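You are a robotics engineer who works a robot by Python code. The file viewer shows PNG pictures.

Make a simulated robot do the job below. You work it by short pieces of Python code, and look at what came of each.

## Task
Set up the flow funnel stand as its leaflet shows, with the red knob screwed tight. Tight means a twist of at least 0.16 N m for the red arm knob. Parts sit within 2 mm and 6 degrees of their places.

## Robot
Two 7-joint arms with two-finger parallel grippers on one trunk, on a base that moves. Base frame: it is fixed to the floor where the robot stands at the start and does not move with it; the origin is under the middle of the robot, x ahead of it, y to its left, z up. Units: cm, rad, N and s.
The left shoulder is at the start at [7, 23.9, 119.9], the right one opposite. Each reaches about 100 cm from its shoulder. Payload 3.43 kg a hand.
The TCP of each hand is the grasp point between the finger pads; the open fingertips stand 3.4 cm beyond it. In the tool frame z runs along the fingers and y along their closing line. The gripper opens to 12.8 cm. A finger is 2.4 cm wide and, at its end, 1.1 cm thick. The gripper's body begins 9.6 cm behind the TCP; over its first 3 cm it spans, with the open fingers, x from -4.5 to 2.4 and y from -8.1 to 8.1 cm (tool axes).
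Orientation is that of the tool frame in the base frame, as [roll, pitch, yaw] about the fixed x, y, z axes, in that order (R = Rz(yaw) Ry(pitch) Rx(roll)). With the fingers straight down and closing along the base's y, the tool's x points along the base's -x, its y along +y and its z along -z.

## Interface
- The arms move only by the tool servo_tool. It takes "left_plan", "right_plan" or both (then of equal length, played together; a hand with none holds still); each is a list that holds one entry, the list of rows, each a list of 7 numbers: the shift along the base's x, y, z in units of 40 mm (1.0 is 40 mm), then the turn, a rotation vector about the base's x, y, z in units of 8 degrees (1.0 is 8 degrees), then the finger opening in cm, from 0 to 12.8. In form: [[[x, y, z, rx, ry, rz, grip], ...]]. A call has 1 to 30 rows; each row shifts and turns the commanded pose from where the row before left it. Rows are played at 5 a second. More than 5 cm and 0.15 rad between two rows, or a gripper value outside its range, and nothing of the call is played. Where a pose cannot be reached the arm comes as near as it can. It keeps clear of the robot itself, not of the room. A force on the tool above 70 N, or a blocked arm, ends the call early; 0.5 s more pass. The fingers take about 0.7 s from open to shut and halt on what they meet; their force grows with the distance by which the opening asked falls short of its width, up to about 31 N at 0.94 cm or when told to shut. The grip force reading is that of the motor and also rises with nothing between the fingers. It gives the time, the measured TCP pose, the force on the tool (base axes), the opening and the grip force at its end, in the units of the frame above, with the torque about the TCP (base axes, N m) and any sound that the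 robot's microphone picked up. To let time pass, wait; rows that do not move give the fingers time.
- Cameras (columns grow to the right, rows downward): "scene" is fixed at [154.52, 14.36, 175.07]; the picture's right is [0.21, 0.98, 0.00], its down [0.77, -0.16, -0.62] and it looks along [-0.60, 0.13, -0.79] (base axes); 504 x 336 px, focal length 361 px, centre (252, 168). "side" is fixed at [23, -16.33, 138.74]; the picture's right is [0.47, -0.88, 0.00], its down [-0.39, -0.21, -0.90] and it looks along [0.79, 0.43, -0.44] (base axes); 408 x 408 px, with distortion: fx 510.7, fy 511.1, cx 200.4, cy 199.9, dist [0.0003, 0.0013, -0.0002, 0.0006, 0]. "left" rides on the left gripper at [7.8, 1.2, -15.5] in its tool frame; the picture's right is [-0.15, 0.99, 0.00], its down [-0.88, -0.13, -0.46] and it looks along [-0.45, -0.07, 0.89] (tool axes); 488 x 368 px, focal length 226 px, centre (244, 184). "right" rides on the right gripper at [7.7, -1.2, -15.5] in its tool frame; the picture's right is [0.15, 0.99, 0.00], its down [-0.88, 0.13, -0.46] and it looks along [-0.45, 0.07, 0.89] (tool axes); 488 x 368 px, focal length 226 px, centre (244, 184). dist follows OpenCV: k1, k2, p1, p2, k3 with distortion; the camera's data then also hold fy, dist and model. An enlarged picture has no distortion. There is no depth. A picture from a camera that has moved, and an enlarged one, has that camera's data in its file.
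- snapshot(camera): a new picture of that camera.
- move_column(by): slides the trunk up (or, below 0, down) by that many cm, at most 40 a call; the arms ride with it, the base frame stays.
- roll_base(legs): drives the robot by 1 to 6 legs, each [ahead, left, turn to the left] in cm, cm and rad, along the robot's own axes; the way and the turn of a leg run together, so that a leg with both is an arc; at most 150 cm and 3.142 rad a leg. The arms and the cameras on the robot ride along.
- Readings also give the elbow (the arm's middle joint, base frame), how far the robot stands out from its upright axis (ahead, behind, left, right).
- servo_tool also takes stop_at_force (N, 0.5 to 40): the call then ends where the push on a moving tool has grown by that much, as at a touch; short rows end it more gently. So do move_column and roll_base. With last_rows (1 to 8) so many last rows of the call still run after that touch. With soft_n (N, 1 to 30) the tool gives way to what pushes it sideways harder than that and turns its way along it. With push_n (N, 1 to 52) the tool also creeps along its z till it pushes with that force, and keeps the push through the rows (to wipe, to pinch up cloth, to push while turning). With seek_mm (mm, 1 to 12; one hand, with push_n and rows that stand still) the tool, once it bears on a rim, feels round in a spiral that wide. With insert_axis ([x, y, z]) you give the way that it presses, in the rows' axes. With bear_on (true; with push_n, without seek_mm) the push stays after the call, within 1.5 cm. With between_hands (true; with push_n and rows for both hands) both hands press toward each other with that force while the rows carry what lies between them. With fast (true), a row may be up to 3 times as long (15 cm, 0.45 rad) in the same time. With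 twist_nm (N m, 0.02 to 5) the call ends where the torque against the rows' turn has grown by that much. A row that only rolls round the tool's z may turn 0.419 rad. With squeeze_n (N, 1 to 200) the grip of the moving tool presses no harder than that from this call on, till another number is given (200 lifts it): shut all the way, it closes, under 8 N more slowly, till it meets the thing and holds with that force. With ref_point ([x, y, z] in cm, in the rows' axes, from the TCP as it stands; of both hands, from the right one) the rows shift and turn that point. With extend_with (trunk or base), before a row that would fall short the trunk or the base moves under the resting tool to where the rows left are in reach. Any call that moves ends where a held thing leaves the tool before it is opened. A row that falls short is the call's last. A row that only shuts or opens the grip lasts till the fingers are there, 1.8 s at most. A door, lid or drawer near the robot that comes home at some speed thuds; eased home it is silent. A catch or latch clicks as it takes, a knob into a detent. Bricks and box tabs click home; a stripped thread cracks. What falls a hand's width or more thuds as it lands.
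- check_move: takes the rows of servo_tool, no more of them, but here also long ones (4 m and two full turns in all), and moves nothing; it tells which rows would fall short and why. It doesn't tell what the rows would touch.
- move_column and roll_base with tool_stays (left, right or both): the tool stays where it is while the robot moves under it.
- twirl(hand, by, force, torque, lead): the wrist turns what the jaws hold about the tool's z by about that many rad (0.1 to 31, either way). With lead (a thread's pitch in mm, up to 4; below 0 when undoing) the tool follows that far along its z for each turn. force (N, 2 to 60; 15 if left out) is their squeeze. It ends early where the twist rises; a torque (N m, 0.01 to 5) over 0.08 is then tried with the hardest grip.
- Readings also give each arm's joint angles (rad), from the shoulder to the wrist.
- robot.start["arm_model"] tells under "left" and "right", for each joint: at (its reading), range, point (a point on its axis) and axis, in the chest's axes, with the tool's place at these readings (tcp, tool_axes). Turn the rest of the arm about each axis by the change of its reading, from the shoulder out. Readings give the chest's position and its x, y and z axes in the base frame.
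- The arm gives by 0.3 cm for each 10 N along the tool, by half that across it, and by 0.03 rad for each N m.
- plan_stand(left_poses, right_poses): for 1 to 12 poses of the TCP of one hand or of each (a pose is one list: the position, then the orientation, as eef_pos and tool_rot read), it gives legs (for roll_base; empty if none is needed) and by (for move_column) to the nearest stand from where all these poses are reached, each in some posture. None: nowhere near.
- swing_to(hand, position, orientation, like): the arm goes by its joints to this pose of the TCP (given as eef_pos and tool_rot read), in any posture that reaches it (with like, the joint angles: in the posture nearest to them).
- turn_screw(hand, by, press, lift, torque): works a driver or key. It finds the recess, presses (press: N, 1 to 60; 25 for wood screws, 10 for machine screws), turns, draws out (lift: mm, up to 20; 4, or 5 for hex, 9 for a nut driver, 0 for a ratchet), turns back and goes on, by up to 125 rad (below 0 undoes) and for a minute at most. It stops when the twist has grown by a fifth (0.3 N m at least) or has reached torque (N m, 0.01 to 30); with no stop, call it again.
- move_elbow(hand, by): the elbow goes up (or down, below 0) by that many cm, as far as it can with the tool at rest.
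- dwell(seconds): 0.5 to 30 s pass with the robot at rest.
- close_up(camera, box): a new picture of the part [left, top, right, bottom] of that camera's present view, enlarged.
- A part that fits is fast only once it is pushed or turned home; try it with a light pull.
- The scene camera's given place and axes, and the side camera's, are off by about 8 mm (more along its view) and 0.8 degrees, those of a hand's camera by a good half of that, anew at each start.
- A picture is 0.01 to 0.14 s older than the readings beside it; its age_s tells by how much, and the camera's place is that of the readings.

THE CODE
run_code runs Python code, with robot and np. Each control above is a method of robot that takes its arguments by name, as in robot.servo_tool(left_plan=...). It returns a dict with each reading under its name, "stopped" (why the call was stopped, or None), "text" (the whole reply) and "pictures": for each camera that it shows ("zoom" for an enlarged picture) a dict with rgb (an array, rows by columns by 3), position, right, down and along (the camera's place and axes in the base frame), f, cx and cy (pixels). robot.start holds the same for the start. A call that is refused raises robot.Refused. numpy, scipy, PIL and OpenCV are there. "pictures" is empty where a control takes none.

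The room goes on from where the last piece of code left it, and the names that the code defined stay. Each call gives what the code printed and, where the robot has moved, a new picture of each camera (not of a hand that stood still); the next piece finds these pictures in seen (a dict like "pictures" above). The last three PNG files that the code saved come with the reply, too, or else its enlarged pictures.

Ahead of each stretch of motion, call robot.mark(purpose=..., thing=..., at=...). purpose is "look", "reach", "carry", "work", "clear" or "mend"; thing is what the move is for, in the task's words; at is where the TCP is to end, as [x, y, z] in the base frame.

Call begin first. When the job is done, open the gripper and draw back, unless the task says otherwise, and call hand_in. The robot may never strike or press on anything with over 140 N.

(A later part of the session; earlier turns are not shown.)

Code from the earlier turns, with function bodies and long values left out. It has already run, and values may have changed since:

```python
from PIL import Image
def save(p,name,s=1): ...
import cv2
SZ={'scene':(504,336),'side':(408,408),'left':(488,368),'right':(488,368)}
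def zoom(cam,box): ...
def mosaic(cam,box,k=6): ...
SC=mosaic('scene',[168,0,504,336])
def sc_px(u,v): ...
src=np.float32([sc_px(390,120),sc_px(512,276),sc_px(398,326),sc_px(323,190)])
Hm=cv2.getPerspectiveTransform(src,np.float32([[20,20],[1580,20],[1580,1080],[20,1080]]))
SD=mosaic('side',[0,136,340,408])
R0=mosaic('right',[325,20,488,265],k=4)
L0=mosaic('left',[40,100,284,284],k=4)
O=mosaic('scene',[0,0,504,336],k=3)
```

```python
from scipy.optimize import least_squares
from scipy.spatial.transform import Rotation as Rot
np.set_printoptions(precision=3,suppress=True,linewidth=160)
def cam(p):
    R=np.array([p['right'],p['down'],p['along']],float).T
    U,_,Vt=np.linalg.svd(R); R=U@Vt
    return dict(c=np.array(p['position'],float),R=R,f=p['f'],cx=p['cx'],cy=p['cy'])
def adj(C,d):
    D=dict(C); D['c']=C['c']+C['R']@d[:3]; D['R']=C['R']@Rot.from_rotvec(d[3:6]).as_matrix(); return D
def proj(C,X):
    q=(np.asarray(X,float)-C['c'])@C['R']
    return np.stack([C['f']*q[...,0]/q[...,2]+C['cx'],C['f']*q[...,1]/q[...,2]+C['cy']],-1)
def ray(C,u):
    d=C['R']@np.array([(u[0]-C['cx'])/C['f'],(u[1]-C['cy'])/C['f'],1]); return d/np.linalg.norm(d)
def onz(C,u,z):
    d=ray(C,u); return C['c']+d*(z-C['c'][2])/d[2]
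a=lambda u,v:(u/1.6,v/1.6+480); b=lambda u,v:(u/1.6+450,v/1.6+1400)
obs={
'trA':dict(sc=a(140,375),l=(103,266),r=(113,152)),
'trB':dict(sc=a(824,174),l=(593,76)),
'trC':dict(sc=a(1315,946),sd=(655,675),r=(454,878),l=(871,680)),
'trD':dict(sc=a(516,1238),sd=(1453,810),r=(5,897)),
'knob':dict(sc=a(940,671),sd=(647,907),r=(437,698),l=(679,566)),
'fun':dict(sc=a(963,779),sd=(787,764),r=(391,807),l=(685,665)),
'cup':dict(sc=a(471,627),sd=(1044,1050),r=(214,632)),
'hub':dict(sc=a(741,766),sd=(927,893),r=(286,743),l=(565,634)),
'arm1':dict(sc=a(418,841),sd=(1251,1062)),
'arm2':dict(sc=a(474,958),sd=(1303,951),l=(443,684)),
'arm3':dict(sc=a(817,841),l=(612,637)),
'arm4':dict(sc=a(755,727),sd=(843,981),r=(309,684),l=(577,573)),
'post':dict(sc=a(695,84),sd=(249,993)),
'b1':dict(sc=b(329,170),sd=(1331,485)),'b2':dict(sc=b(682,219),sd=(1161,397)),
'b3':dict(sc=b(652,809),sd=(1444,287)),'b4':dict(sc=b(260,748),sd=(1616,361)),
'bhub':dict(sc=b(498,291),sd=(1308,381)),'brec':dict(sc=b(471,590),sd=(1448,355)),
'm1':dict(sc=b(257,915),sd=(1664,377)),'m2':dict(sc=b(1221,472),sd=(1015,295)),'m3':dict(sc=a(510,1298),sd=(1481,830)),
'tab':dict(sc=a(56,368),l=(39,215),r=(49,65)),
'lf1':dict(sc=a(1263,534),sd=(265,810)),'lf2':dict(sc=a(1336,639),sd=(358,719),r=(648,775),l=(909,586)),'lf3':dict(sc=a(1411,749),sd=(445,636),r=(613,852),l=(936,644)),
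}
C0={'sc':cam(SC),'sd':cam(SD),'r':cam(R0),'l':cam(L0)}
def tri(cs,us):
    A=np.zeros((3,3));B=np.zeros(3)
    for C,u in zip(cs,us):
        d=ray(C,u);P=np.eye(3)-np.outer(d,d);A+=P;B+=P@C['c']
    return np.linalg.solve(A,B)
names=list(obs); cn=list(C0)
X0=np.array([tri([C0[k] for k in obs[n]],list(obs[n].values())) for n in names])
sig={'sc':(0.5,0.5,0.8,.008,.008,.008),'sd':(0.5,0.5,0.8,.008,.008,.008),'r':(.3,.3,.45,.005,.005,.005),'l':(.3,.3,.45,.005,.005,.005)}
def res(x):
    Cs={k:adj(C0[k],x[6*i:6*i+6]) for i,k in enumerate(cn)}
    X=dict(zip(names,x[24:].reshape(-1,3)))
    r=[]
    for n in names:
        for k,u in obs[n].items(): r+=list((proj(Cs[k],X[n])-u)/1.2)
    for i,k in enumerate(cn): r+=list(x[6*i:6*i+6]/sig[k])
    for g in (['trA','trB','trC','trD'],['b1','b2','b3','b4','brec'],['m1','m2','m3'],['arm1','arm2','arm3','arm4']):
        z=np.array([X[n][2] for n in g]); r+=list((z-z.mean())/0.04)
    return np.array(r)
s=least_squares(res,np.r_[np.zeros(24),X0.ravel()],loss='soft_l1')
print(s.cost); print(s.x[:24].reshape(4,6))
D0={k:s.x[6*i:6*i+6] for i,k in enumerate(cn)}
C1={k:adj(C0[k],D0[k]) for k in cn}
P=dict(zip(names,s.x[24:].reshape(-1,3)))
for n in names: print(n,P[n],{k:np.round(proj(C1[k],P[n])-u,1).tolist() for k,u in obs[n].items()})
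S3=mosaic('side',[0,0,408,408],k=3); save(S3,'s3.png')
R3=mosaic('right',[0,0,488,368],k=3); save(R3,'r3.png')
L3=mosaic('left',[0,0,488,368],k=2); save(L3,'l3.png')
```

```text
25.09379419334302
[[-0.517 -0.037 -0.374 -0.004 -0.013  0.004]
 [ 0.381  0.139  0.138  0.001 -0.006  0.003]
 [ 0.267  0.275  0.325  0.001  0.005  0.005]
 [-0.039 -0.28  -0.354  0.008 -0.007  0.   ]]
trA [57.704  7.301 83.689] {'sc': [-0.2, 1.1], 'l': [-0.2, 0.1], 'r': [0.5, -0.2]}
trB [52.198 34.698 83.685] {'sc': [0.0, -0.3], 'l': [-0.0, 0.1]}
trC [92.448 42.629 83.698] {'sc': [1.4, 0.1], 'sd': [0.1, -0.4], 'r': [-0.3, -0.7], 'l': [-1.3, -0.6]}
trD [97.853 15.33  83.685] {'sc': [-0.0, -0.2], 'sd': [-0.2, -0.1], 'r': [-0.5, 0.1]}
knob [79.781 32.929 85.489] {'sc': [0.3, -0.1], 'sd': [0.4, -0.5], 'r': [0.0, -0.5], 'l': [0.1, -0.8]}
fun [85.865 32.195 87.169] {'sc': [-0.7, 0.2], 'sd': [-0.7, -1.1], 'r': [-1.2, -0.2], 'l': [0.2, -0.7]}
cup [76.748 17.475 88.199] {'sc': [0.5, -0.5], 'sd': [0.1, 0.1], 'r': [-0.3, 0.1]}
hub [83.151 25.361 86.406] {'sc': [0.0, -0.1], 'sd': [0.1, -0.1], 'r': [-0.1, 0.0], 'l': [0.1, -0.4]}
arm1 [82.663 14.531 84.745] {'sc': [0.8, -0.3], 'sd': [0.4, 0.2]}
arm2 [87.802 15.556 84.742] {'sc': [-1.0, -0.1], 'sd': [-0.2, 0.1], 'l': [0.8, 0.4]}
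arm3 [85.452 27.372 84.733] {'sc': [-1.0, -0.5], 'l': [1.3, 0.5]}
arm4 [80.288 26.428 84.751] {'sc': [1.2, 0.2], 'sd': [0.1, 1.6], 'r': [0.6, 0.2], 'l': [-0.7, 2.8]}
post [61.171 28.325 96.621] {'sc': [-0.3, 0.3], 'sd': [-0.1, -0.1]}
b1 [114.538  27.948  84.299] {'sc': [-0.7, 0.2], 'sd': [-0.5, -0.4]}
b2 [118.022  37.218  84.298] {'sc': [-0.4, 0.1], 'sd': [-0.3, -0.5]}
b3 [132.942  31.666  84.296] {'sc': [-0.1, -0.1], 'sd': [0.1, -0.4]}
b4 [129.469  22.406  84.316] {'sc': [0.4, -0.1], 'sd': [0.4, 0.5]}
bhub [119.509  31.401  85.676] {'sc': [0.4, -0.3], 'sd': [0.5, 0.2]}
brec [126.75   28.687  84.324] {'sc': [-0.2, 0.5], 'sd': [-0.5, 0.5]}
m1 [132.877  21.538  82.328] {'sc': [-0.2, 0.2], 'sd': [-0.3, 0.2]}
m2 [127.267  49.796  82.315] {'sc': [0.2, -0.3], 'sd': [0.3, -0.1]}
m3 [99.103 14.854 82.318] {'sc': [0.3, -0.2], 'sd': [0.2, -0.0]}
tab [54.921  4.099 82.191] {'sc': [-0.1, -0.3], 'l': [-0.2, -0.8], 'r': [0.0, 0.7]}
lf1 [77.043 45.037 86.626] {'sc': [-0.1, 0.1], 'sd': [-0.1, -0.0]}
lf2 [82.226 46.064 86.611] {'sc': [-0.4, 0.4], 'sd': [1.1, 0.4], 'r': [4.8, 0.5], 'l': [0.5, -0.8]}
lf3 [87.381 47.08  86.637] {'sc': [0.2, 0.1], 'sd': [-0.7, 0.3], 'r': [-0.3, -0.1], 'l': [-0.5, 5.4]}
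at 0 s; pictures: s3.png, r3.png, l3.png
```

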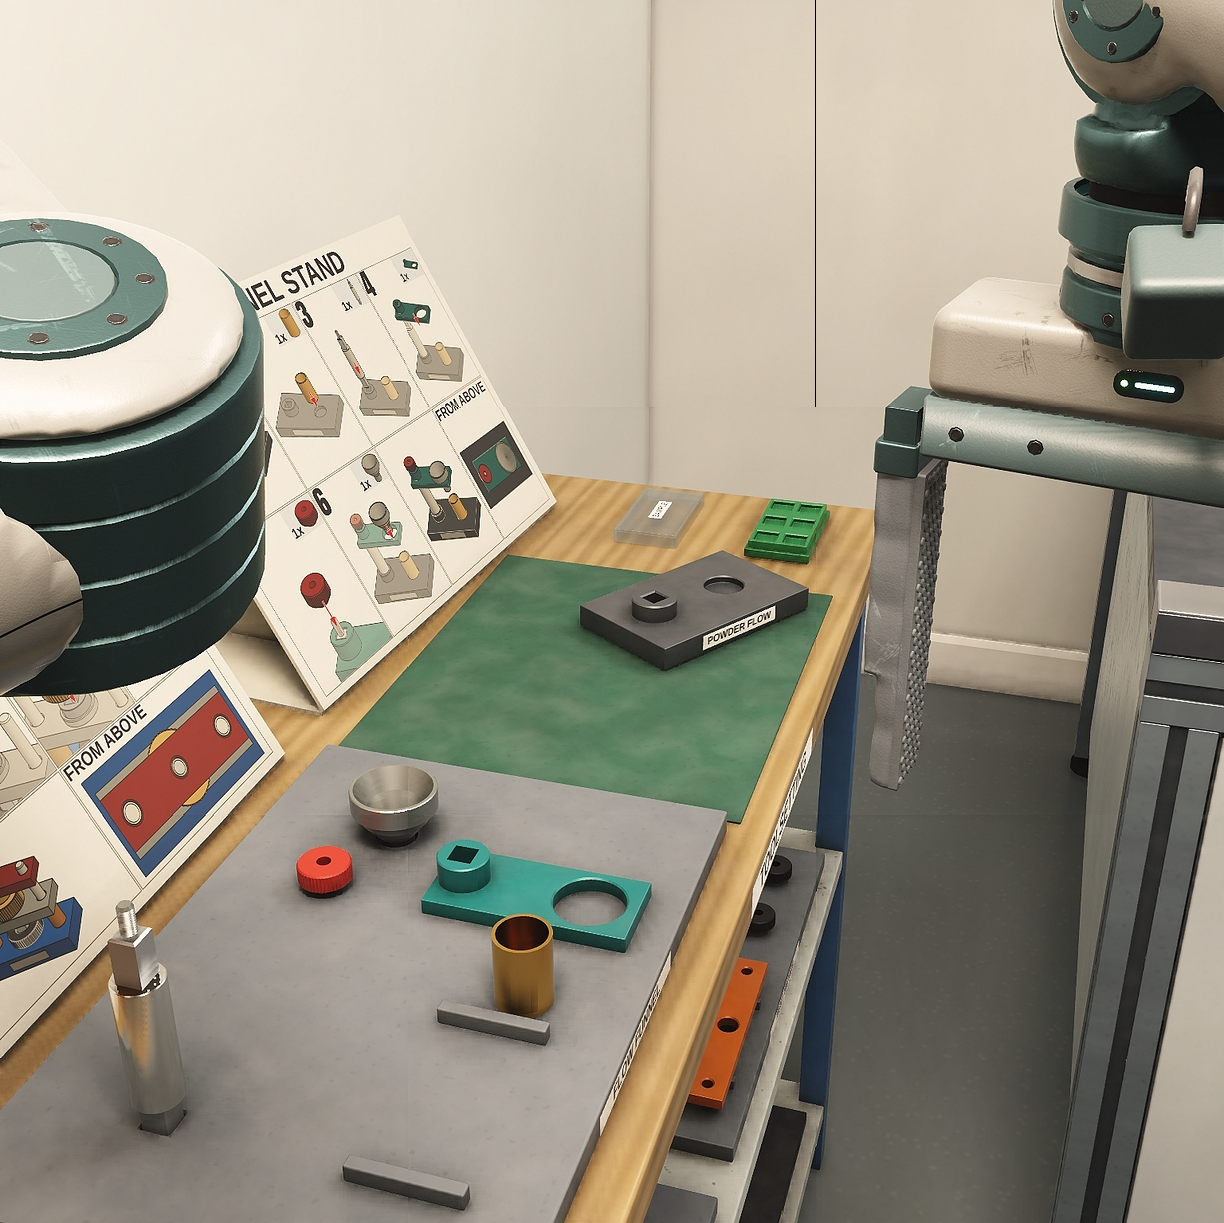

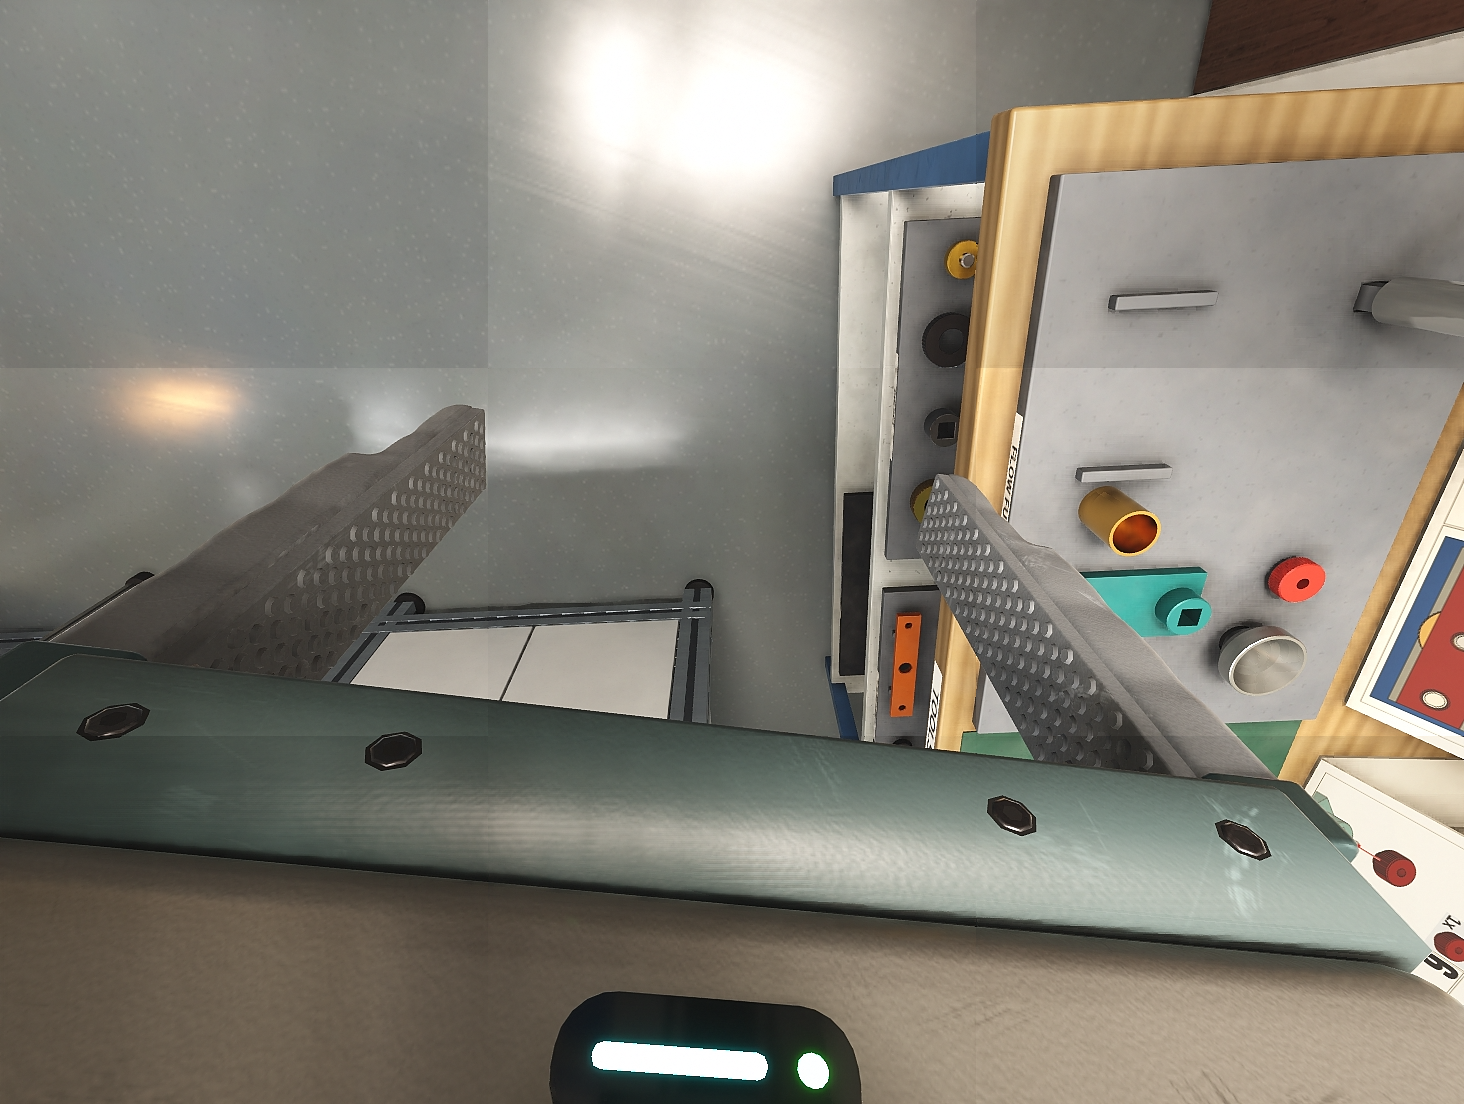

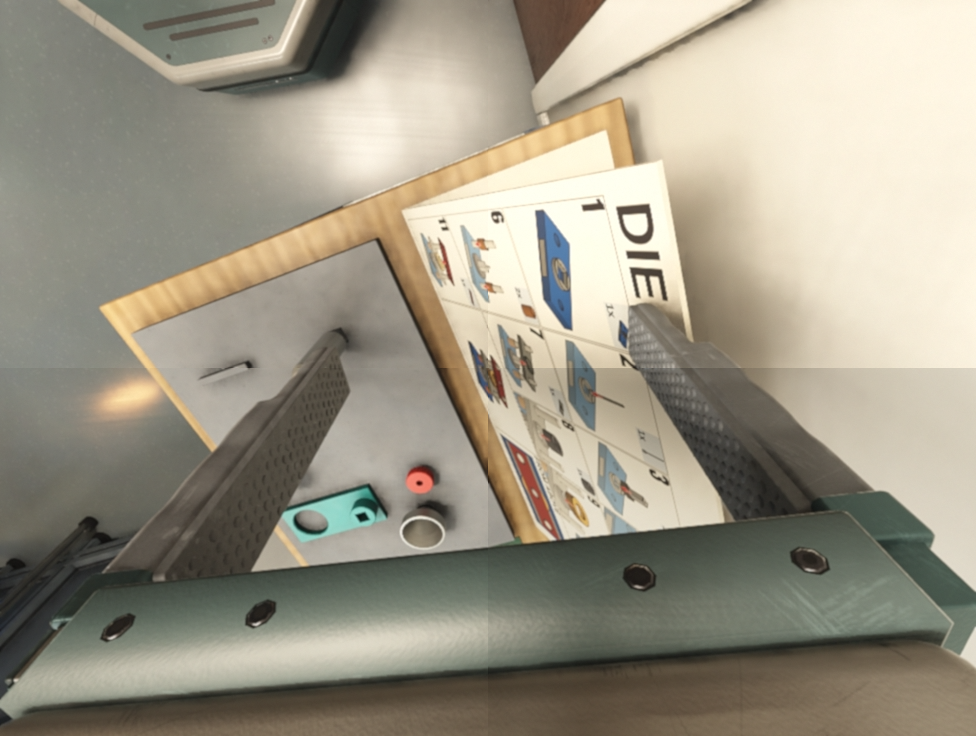

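```python
CR3=adj(cam(R3),D0['r']); CO=adj(cam(O),D0['sc']); CS3=adj(cam(S3),D0['sd']); CL3=adj(cam(L3),D0['l'])
for n,u in dict(foot1=(698,590),foot2=(410,603),foot3=(140,580),leg1=(835,185),leg2=(826,660)).items(): print(n,onz(CR3,u,0))
for n,u in dict(benchleg=(235,325),cart=(313,250),baseA=(505,570),baseB=(410,510),legA=(618,690),wall=(700,290)).items(): print(n,onz(CO,u,0))
for n,u in dict(foot=(1080,772),wall=(930,683),wall2=(1078,703),leg=(820,1168)).items(): print(n,onz(CS3,u,0))
for n,u in dict(foot=(88,522),wall=(540,110),b1=(200,90),b2=(320,80)).items(): print(n,onz(CL3,u,0))
for z in (18,22,26): print(z,[onz(CO,u,z) for u in [(388,352),(390,455),(480,490)]],[onz(CL3,u,z) for u in [(180,85),(305,68)]])
print('leaflet tops',tri([CO,CL3],[(903,73),(662,160)]),tri([CO,CS3],[(1530,812),(401,216)]))
# floor map
def ortho(img,C,z,xr,yr,s):
    xs=np.arange(xr[1],xr[0],-1/s); ys=np.arange(yr[1],yr[0],-1/s)
    Y,X=np.meshgrid(ys,xs); Pt=np.stack([X,Y,np.full_like(X,z)],-1)
    u=proj(C,Pt).astype(np.float32); bad=((Pt-C['c'])@C['R'])[...,2]<=0; u[bad]=-10
    return cv2.remap(img,u[...,0],u[...,1],cv2.INTER_CUBIC)
m=np.hstack([ortho(O['rgb'],CO,0,(-120,220),(-180,90),2.5),ortho(R3['rgb'],CR3,0,(-120,220),(-180,90),2.5)])
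Image.fromarray(m).save('map.png')
import inspect
print([x for x in dir(robot) if not x.startswith('_')])
```

```text
foot1 [136.388  -6.667   0.   ]
foot2 [148.394 -68.474   0.   ]
foot3 [ 150.53  -124.947    0.   ]
leg1 [56.433  6.352  0.   ]
leg2 [150.754  24.688   0.   ]
benchleg [-57.855 -70.239   0.   ]
cart [-82.186 -53.22    0.   ]
baseA [ 26.567 -12.061   0.   ]
baseB [  7.421 -30.189  -0.   ]
legA [57.424  6.298  0.   ]
wall [-45.995  39.542   0.   ]
foot [250.123  17.188   0.   ]
wall [267.598  48.429   0.   ]
wall2 [272.981  22.782   0.   ]
leg [149.984  24.169   0.   ]
foot [ 150.528 -123.785    0.   ]
wall [40.787 59.29   0.   ]
b1 [ 24.335 -20.991   0.   ]
b2 [26.726  8.192  0.   ]
18 [array([-20.608, -29.657,  18.   ]), array([  8.158, -29.274,  18.   ]), array([ 20.533, -12.805,  18.   ])] [array([ 25.949, -15.107,  18.   ]), array([27.011, 11.264, 18.   ])]
22 [array([-16.154, -28.552,  22.   ]), array([ 11.88 , -28.179,  22.   ]), array([ 23.941, -12.128,  22.   ])] [array([ 26.684, -12.843,  22.   ]), array([27.707, 12.556, 22.   ])]
26 [array([-11.701, -27.447,  26.   ]), array([ 15.602, -27.084,  26.   ]), array([ 27.348, -11.452,  26.   ])] [array([ 27.418, -10.58 ,  26.   ]), array([28.402, 13.849, 26.   ])]
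leaflet tops [ 47.38   52.281 108.684] [138.205  66.892 108.179]
['Refused', 'start']
at 0 s; pictures: map.png
```

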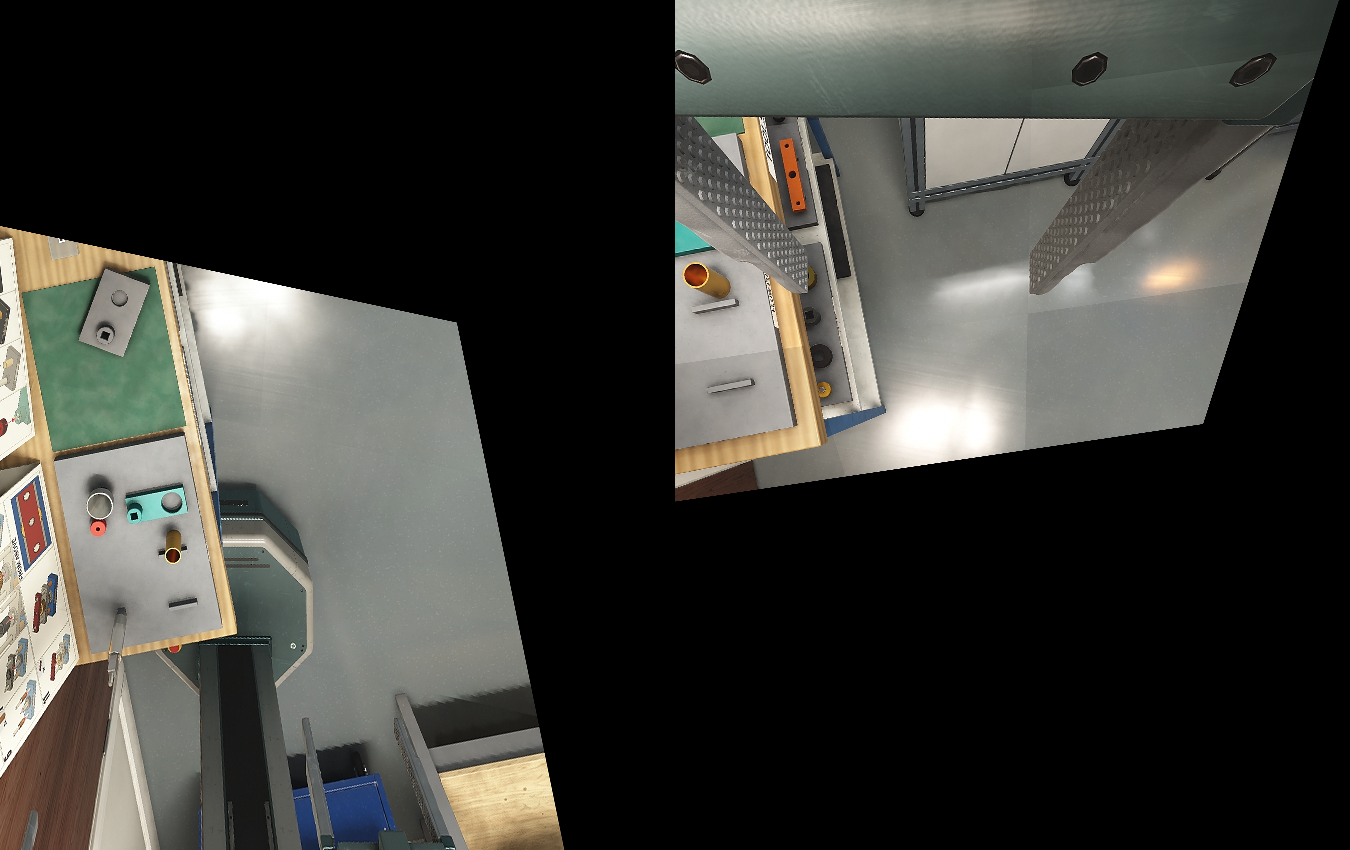

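```python
def Rpsi(psi):  # fingers down, tool -x along psi (deg)
    return Rot.from_euler('z',psi,degrees=True).as_matrix()@np.diag([-1.,1,-1])
def eul(R): return Rot.from_matrix(R).as_euler('xyz')
stand=(73,-38,np.radians(101))
def to_now(p,psi,dz=0):
    c,s_=np.cos(stand[2]),np.sin(stand[2]); d=np.array(p[:2])-stand[:2]
    return np.array([c*d[0]+s_*d[1],-s_*d[0]+c*d[1],p[2]+dz]),psi-np.degrees(stand[2])
seq=[((76.7,17.5,98),60),((76.7,17.5,89),60),((76.7,17.5,98),60),((126.7,28.7,98),-20.5),((126.7,28.7,89),-20.5),((126.7,28.7,98),-20.5),
((61.2,28.3,104),11.3),((61.2,28.3,96),11.3),((61.2,28.3,104),11.3),((119.5,31.4,104),-20.5),((119.5,31.4,97),-20.5),((119.5,31.4,104),-20.5),((83.1,25.4,95),-78.7),((83.1,25.4,87.3),-78.7),((119.5,31.4,104),-20.5)]
for dz in (0,9):
    p=np.array(robot.start['right_eef_pos']);ps=0;rows=[]
    for q,psi in seq:
        q,psi=to_now(q,psi,dz); rows.append([*((q-p)/4),0,0,(psi-ps)/8,6]); p=q;ps=psi
    r=robot.check_move(right_plan=[[list(map(float,x)) for x in rows]]); print(dz,r)
def arc(p,leg,t=1):
    a_,l_,th=np.array(leg)*t
    M=np.eye(2) if abs(th)<1e-9 else np.array([[np.sin(th),-(1-np.cos(th))],[1-np.cos(th),np.sin(th)]])/th
    c,s_=np.cos(p[2]),np.sin(p[2]); d=np.array([[c,-s_],[s_,c]])@M@[a_,l_]
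    return np.array([p[0]+d[0],p[1]+d[1],p[2]+th])
p0=np.array([0.08,-0.14,0.002]); leg1=[7,-15,0]; p1=arc(p0,leg1)
leg2=least_squares(lambda x:arc(p1,x)-stand,[30,-60,1.7]).x; print(leg2)
for t in np.linspace(0,1,9):
    p=arc(p1,leg2,t); c,s_=np.cos(p[2]),np.sin(p[2]); Rm=np.array([[c,-s_],[s_,c]])
    v=np.array([-.196,.98])
    print(p,'corner dist %.1f'%np.hypot(p[0]-54.9,p[1]-4.1),'Lhand',p[:2]+Rm@[54,53.4],'gap to leaflet top %.1f'%(v@(np.array([47.4,52.3])-p[:2]-Rm@[54,53.4])),'Rhand',p[:2]+Rm@[69.3,-10.1])
```

```text
0 {'stopped': None, 'text': 'every row is in reach', 'every row is in reach': '', 'pictures': {}}
9 {'stopped': None, 'text': 'every row is in reach', 'every row is in reach': '', 'pictures': {}}
[ 27.629 -74.699   1.761]
[  7.11  -15.126   0.002] corner dist 51.5 Lhand [61.003 38.382] gap to leaflet top 16.3 Rhand [ 76.43  -25.087]
[ 11.577 -24.001   0.222] corner dist 51.6 Lhand [52.488 39.983] gap to leaflet top 13.1 Rhand [ 81.4   -18.587]
[ 17.874 -31.686   0.442] corner dist 51.5 Lhand [43.829 39.686] gap to leaflet top 11.7 Rhand [ 84.83  -11.159]
[ 25.697 -37.811   0.662] corner dist 51.1 Lhand [35.443 37.505] gap to leaflet top 12.2 Rhand [86.556 -3.161]
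[ 34.668 -42.081   0.882] corner dist 50.4 Lhand [27.736 33.547] gap to leaflet top 14.5 Rhand [86.494  5.02 ]
[ 44.355 -44.289   1.102] corner dist 49.5 Lhand [21.079 28.001] gap to leaflet top 18.7 Rhand [84.648 12.991]
[ 54.29  -44.328   1.323] corner dist 48.4 Lhand [15.793 21.136] gap to leaflet top 24.3 Rhand [81.106 20.367]
[ 63.995 -42.198   1.543] corner dist 47.2 Lhand [12.134 13.282] gap to leaflet top 31.3 Rhand [76.039 26.791]
[ 73.    -38.      1.763] corner dist 45.8 Lhand [10.277  4.819] gap to leaflet top 39.3 Rhand [69.691 31.954]
at 0 s; pictures: scene, side
```

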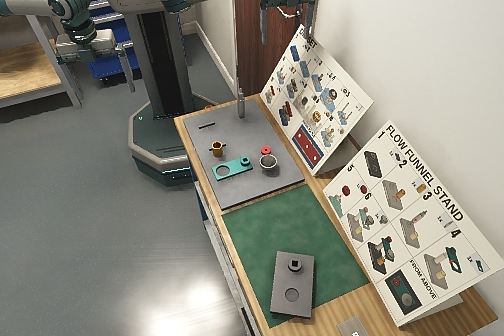

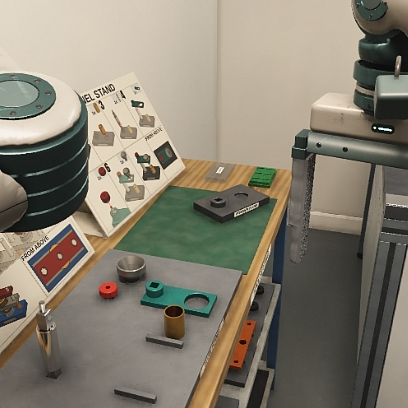

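```python
def zat(camname,C,X,k=6):
    """enlarged picture centred on world point X; C: camera (any scale), its pose is used"""
    W,H=SZ[camname]; base={'scene':(361.25,252,168),'side':(510.9,200.4,199.9),'left':(226.07,244,184),'right':(226.07,244,184)}[camname]
    D=dict(C); D['f'],D['cx'],D['cy']=base
    u=proj(D,X); w,h=W/k,H/k
    x=float(np.clip(round(u[0]-w/2),0,W-w)); y=float(np.clip(round(u[1]-h/2),0,H-h))
    return zoom(camname,[x,y,x+w,y+h])
Z0={}
tg=dict(cup=P['cup']-[0,0,2],knob=P['knob'],fun=P['fun']-[0,0,1],hub=P['hub'],armhole=np.array([84.6,17.8,84.7]),postT=P['post']-[0,0,3],postB=P['post']-[0,0,10],bhub=P['bhub'],brec=P['brec'])
for n,X in tg.items():
    Z0['sd',n]=zat('side',C1['sd'],X); Z0['sc',n]=zat('scene',C1['sc'],X)
def show(r):
    print({k:r[k] for k in r if k in('stopped','time_s','right_eef_pos','right_tool_rot','right_force','right_moment','right_opening','right_grip_force','right_joint angles','right_elbow','robot x, y, heading','chest position')})
robot.mark(purpose='reach',thing='cup',at=[69.7,32.0,111.8])
r=robot.roll_base(legs=[[7,-15,0],[27.6,-74.7,1.761]])
print(r['text']); last=r
```

```text
time_s: 5.8
left_eef_pos: [18.17, 6.76, 111.18]
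left_tool_rot: [3.141, -0.002, -1.396]
left_force: [-0.6, -0.3, -0.4]
left_moment: [0.0, 0.03, 0.0]
left_opening: 12.8
left_grip_force: 0.1
left_joint angles: [1.672, -0.321, 1.285, 1.794, 1.405, 1.857, 1.63]
left_elbow: [50.67, 6.81, 124.98]
right_eef_pos: [70.04, 31.46, 111.92]
right_tool_rot: [-3.139, -0.001, -1.397]
right_force: [-0.1, 0.6, 0.4]
right_moment: [0.0, -0.03, -0.02]
right_opening: 12.8
right_grip_force: 0.1
right_joint angles: [1.796, 0.349, -1.52, 1.295, -1.401, 1.747, -2.173]
right_elbow: [98.86, 14.3, 129.21]
trunk travel left (down, up): [-67.9, 26.1]
robot x, y, heading: [72.07, -38.7, 1.748]
stands out: [74.7, 29.9, 53.4, 43.0]
chest position: [71.99, -37.98, 119.83]
chest axes: [[-0.1747, 0.9846, -0.0046], [-0.9846, -0.1747, -0.0004], [-0.0012, 0.0044, 1.0]]
cut short: leg 2
at 6 s; pictures: scene, right, left, side, 106_zoom.png, 107_zoom.png, 108_zoom.png
```

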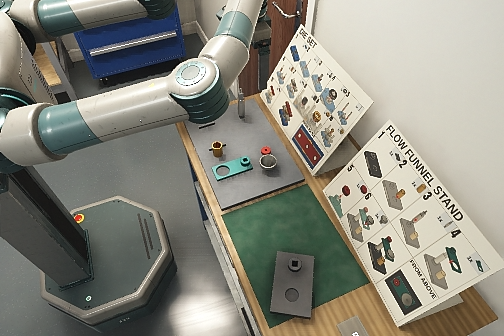

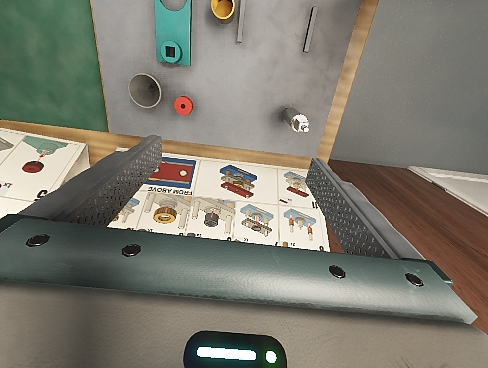

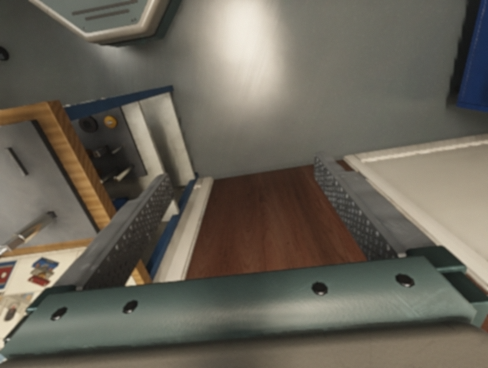

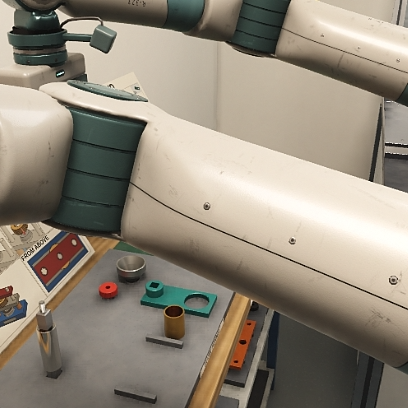

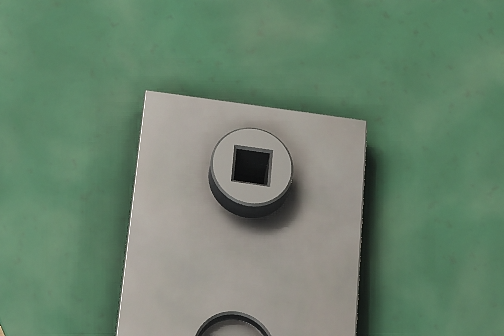

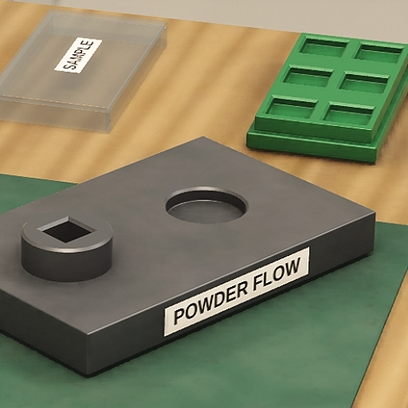

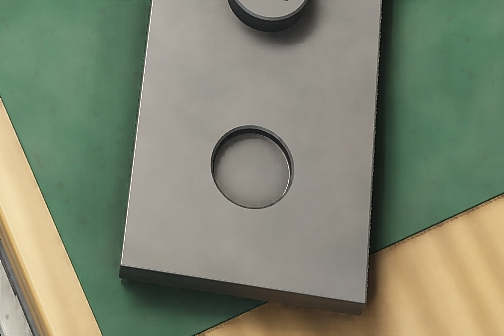

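```python
print({k:v for k,v in r.items() if k in('stopped','cut short','sound')}, list(r.keys()))
R1=mosaic('right',[80,0,380,184],k=5)
print({k:v for k,v in R1.items() if k not in('rgb',)},R1['rgb'].shape)
save(R1,'r1.png')
```

```text
{'stopped': None, 'cut short': 'leg 2'} ['stopped', 'text', 'time_s', 'left_eef_pos', 'left_tool_rot', 'left_force', 'left_moment', 'left_opening', 'left_grip_force', 'left_joint angles', 'left_elbow', 'right_eef_pos', 'right_tool_rot', 'right_force', 'right_moment', 'right_opening', 'right_grip_force', 'right_joint angles', 'right_elbow', 'trunk travel left (down, up)', 'robot x, y, heading', 'stands out', 'chest position', 'chest axes', 'cut short', 'pictures']
{'position': array([ 72.36,  23.78, 127.44]), 'right': array([-0.949, -0.316, -0.   ]), 'down': array([-0.282,  0.845,  0.454]), 'along': array([-0.143,  0.431, -0.891]), 'f': 1130.4, 'cx': 820.0, 'cy': 920.0, 'age_s': 0.04, 'fs': [1130.4, 1130.4, 1130.4, 1130.4, 1130.4, 1130.4, 1130.4, 1130.4, 1130.4, 1130.4, 1130.4, 1130.4], 'offs': [(0.0, 0.0), (488.0, 0.0), (976.0, 0.0), (1464.0, 0.0), (0.0, 368.0), (488.0, 368.0), (976.0, 368.0), (1464.0, 368.0), (0.0, 736.0), (488.0, 736.0), (976.0, 736.0), (1464.0, 736.0)]} (1104, 1952, 3)
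at 6 s; pictures: r1.png
```

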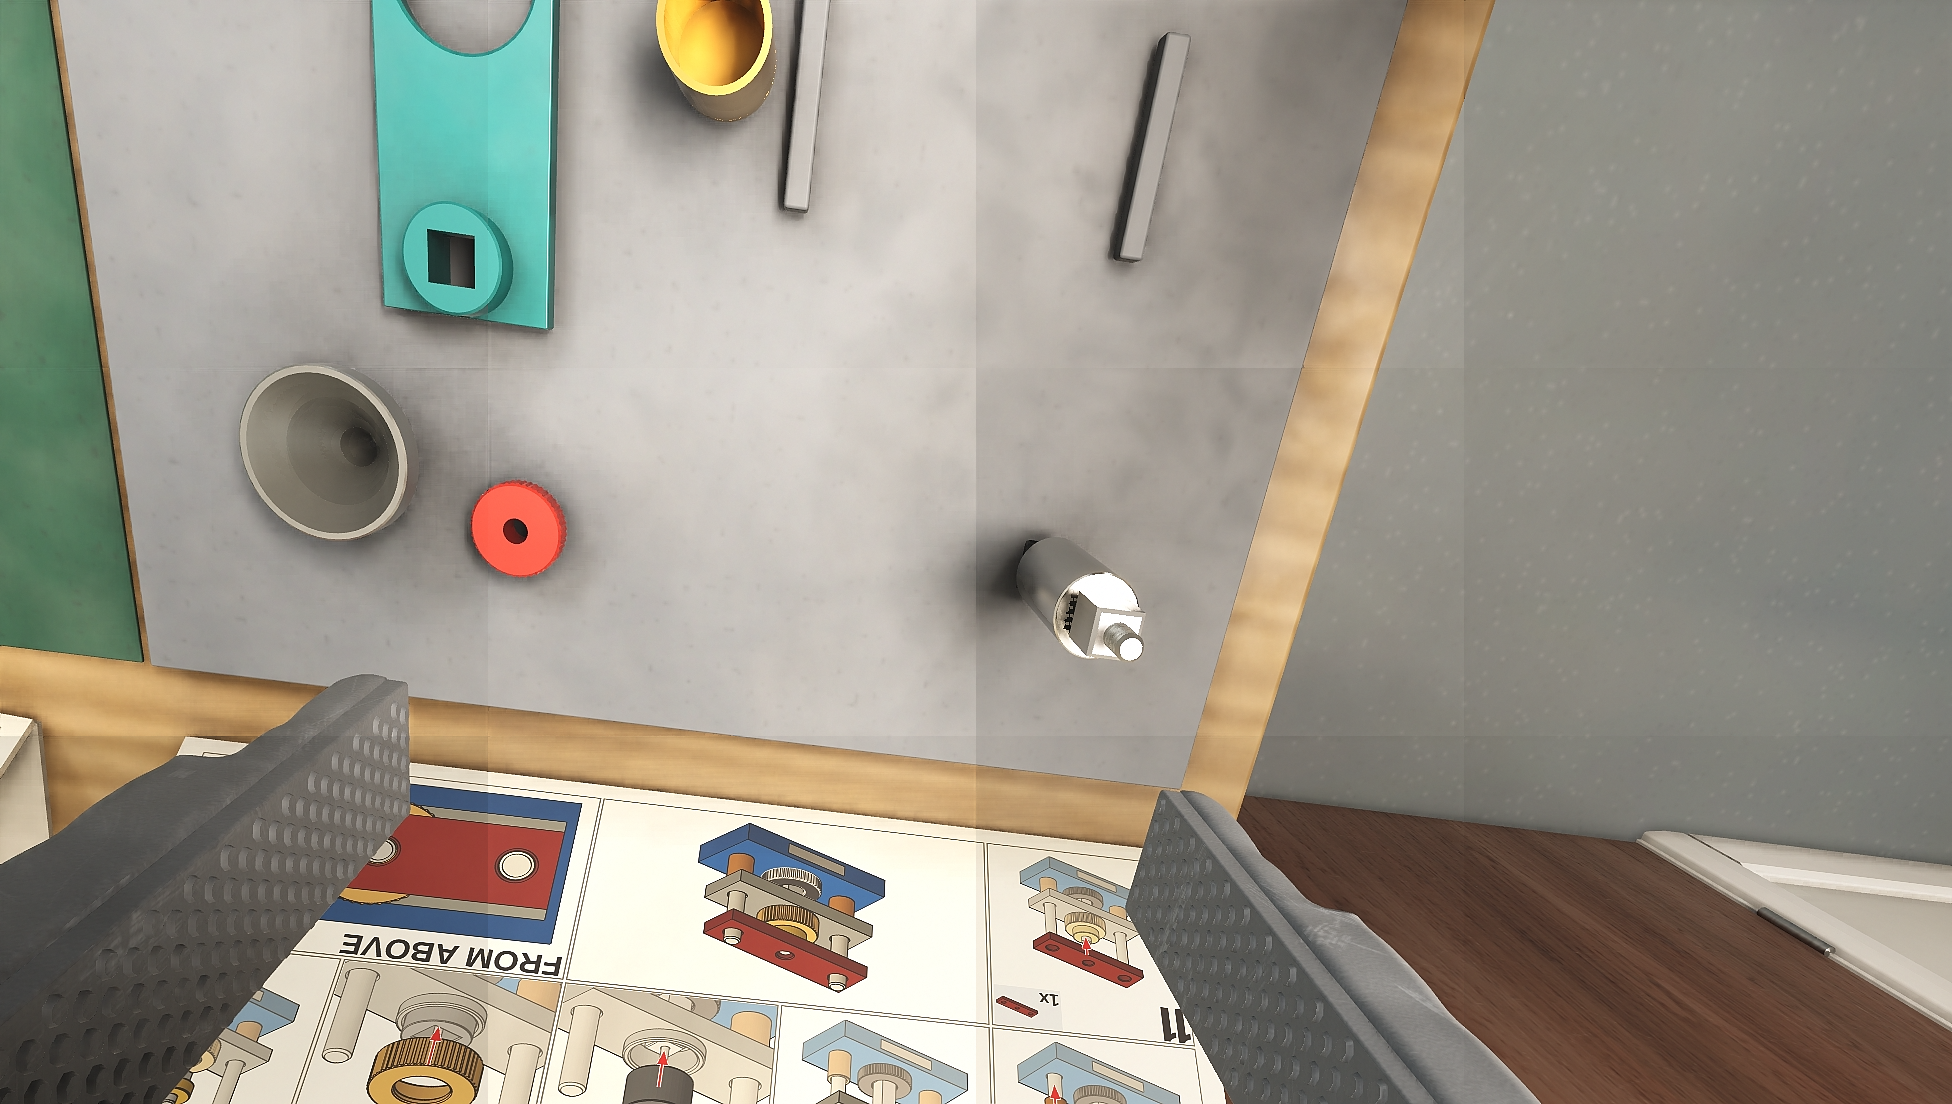

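```python
CR1=adj(cam(R1),D0['r'])
for n,u in dict(knob=(515,531),hub=(451,259),fun=(324,452),post=(1130,649),trB=(1180,788),trC=(153,665)).items(): print(n,onz(CR1,u,P[n][2]),P[n])
def pose(r): return np.array(r['right_eef_pos'],float),Rot.from_euler('xyz',r['right_tool_rot']).as_matrix()
def psi_of(R): return np.degrees(np.arctan2(-R[1,0],-R[0,0]))
def rounded(pts,rad):
    pts=[np.array(p,float) for p in pts]; out=[pts[0]]
    for i in range(1,len(pts)-1):
        A,B,Cc=pts[i-1],pts[i],pts[i+1]
        la,lc=np.linalg.norm(A-B),np.linalg.norm(Cc-B)
        rr=rad[i-1] if hasattr(rad,'__len__') else rad
        da=min(rr,la*(0.9 if i==1 else .5)); dc=min(rr,lc*(0.9 if i==len(pts)-2 else .5))
        s0=B+(A-B)/la*da; s1=B+(Cc-B)/lc*dc
        out+=[(1-t)**2*s0+2*t*(1-t)*B+t*t*s1 for t in np.linspace(0,1,12)]
    out.append(pts[-1]); out=np.array(out)
    return out,np.r_[0,np.cumsum(np.linalg.norm(np.diff(out,axis=0),axis=1))]
def plan(p0,R0_,pts,R1_,g0,g1,v=4.0,w=0.13,rad=4,rw=(0,1),gw=(0,1),nmin=2):
    """rows along a rounded path; rw, gw: the stretch of the way over which the hand turns / the fingers move"""
    out,sl=rounded([p0]+list(pts),rad); L=max(sl[-1],1e-6)
    rv=Rot.from_matrix(R1_@R0_.T).as_rotvec()
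    for n in range(nmin,61):
        k=np.arange(n)+.5; ramp=min(3,n/2); sp=np.minimum(1,np.minimum(k,n-k)/ramp); f=np.r_[0,np.cumsum(sp)]/sp.sum()
        Q=np.stack([np.interp(f*L,sl,out[:,i]) for i in range(3)],1)
        fr=np.clip((f-rw[0])/(rw[1]-rw[0]),0,1); fg=np.clip((f-gw[0])/(gw[1]-gw[0]),0,1)
        dq=np.diff(Q,axis=0); dr=np.diff(fr)[:,None]*rv
        if np.linalg.norm(dq,axis=1).max()<=v and np.linalg.norm(dr,axis=1).max()<=w: break
    return [[*map(float,dq[i]/4),*map(float,np.degrees(dr[i])/8),float(g0+(g1-g0)*fg[i+1])] for i in range(n)]
LOG=[]
def run(rows,**kw):
    global last
    r=robot.servo_tool(right_plan=[rows],**kw); last=r; LOG.append((rows,kw,{k:v for k,v in r.items() if k!='pictures'}))
    print('\n'.join(l for l in r['text'].split('\n') if not l.startswith(('left_','stands','trunk','chest axes','robot x'))))
    return r
robot.mark(purpose='reach',thing='cup',at=[76.75,17.5,89.2])
last=robot.move_column(by=-8); show(last)
p,Rm=pose(last)
rows=plan(p,Rm,[[76.75,17.5,98.5],[76.75,17.5,94.5]],Rpsi(60),12.8,6.0,rad=3); print(len(rows))
r=run(rows)
```

```text
knob [80.125 32.888 85.489] [79.781 32.929 85.489]
hub [83.445 25.314 86.406] [83.151 25.361 86.406]
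fun [86.228 32.049 87.169] [85.865 32.195 87.169]
post [61.51  28.339 96.621] [61.171 28.325 96.621]
trB [52.688 34.68  83.685] [52.198 34.698 83.685]
trC [92.765 42.526 83.698] [92.448 42.629 83.698]
{'stopped': None, 'time_s': 7.5, 'right_eef_pos': [69.97, 31.55, 103.97], 'right_tool_rot': [-3.139, -0.001, -1.397], 'right_force': [-0.8, 0.2, 0.7], 'right_moment': [0.0, 0.01, 0.0], 'right_opening': 12.8, 'right_grip_force': 0.0, 'right_joint angles': [1.799, 0.349, -1.524, 1.295, -1.398, 1.747, -2.175], 'right_elbow': [98.97, 14.09, 121.46], 'robot x, y, heading': [72.07, -38.69, 1.746], 'chest position': [72.03, -38.06, 111.78]}
9
time_s: 10.3
right_eef_pos: [76.88, 17.43, 94.36]
right_tool_rot: [3.138, 0.001, -2.09]
right_force: [0.4, -0.1, 0.4]
right_moment: [0.02, 0.02, 0.01]
right_opening: 6.15
right_grip_force: 0.1
right_joint angles: [1.724, 0.63, -1.59, 1.981, -1.436, 1.583, -1.096]
right_elbow: [110.49, 11.93, 117.18]
right joints allow a turn about the tool's z of: [4.189, -1.92]
chest position: [72.07, -37.99, 111.81]
at 10 s; pictures: scene, right, left, side
```

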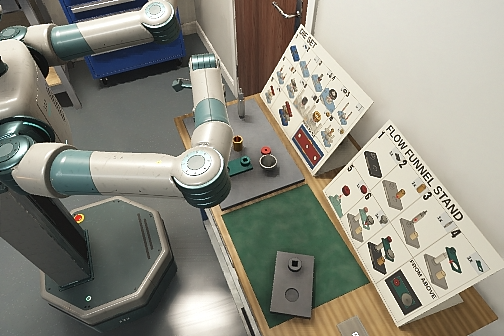

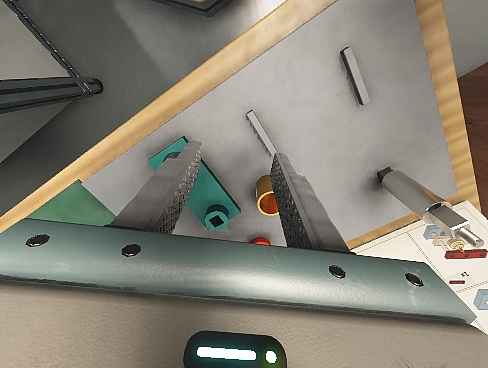

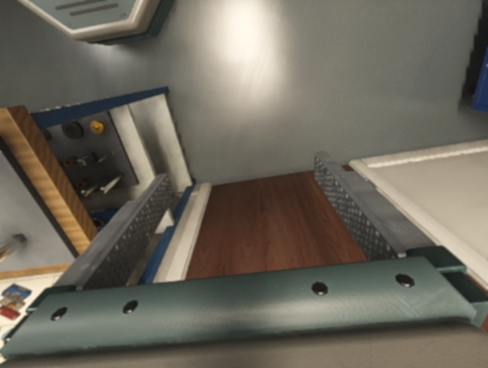

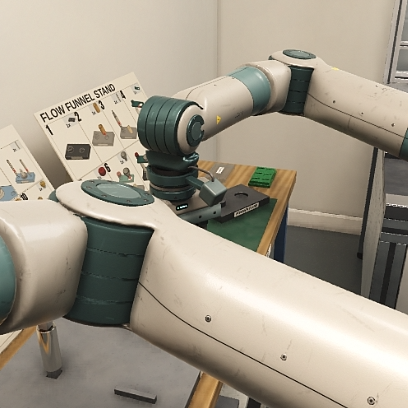

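```python
R2=mosaic('right',[0,0,488,276],k=4)
print({k:v for k,v in R2.items() if k not in('rgb','fs','offs')},R2['rgb'].shape)
CR2=adj(cam(R2),D0['r'])
im=R2['rgb'].copy()
for n in P:
    u=proj(CR2,P[n])
    if np.all(np.abs(u)<3000):
        cv2.circle(im,tuple(int(x) for x in u),4,(255,0,255),-1); cv2.putText(im,n,tuple(int(x)+5 for x in u),0,.6,(255,0,255),1)
Image.fromarray(im).save('r2.png')
O2=mosaic('scene',[168,56,336,224],k=6); save(O2,'o2.png')
```

```text
{'position': array([ 74.21,   9.91, 109.88]), 'right': array([-0.931,  0.364,  0.004]), 'down': array([0.325, 0.828, 0.458]), 'along': array([ 0.163,  0.428, -0.889]), 'f': 904.3, 'cx': 976.0, 'cy': 736.0, 'age_s': 0.027} (1104, 1952, 3)
at 10 s; pictures: r2.png, o2.png
```

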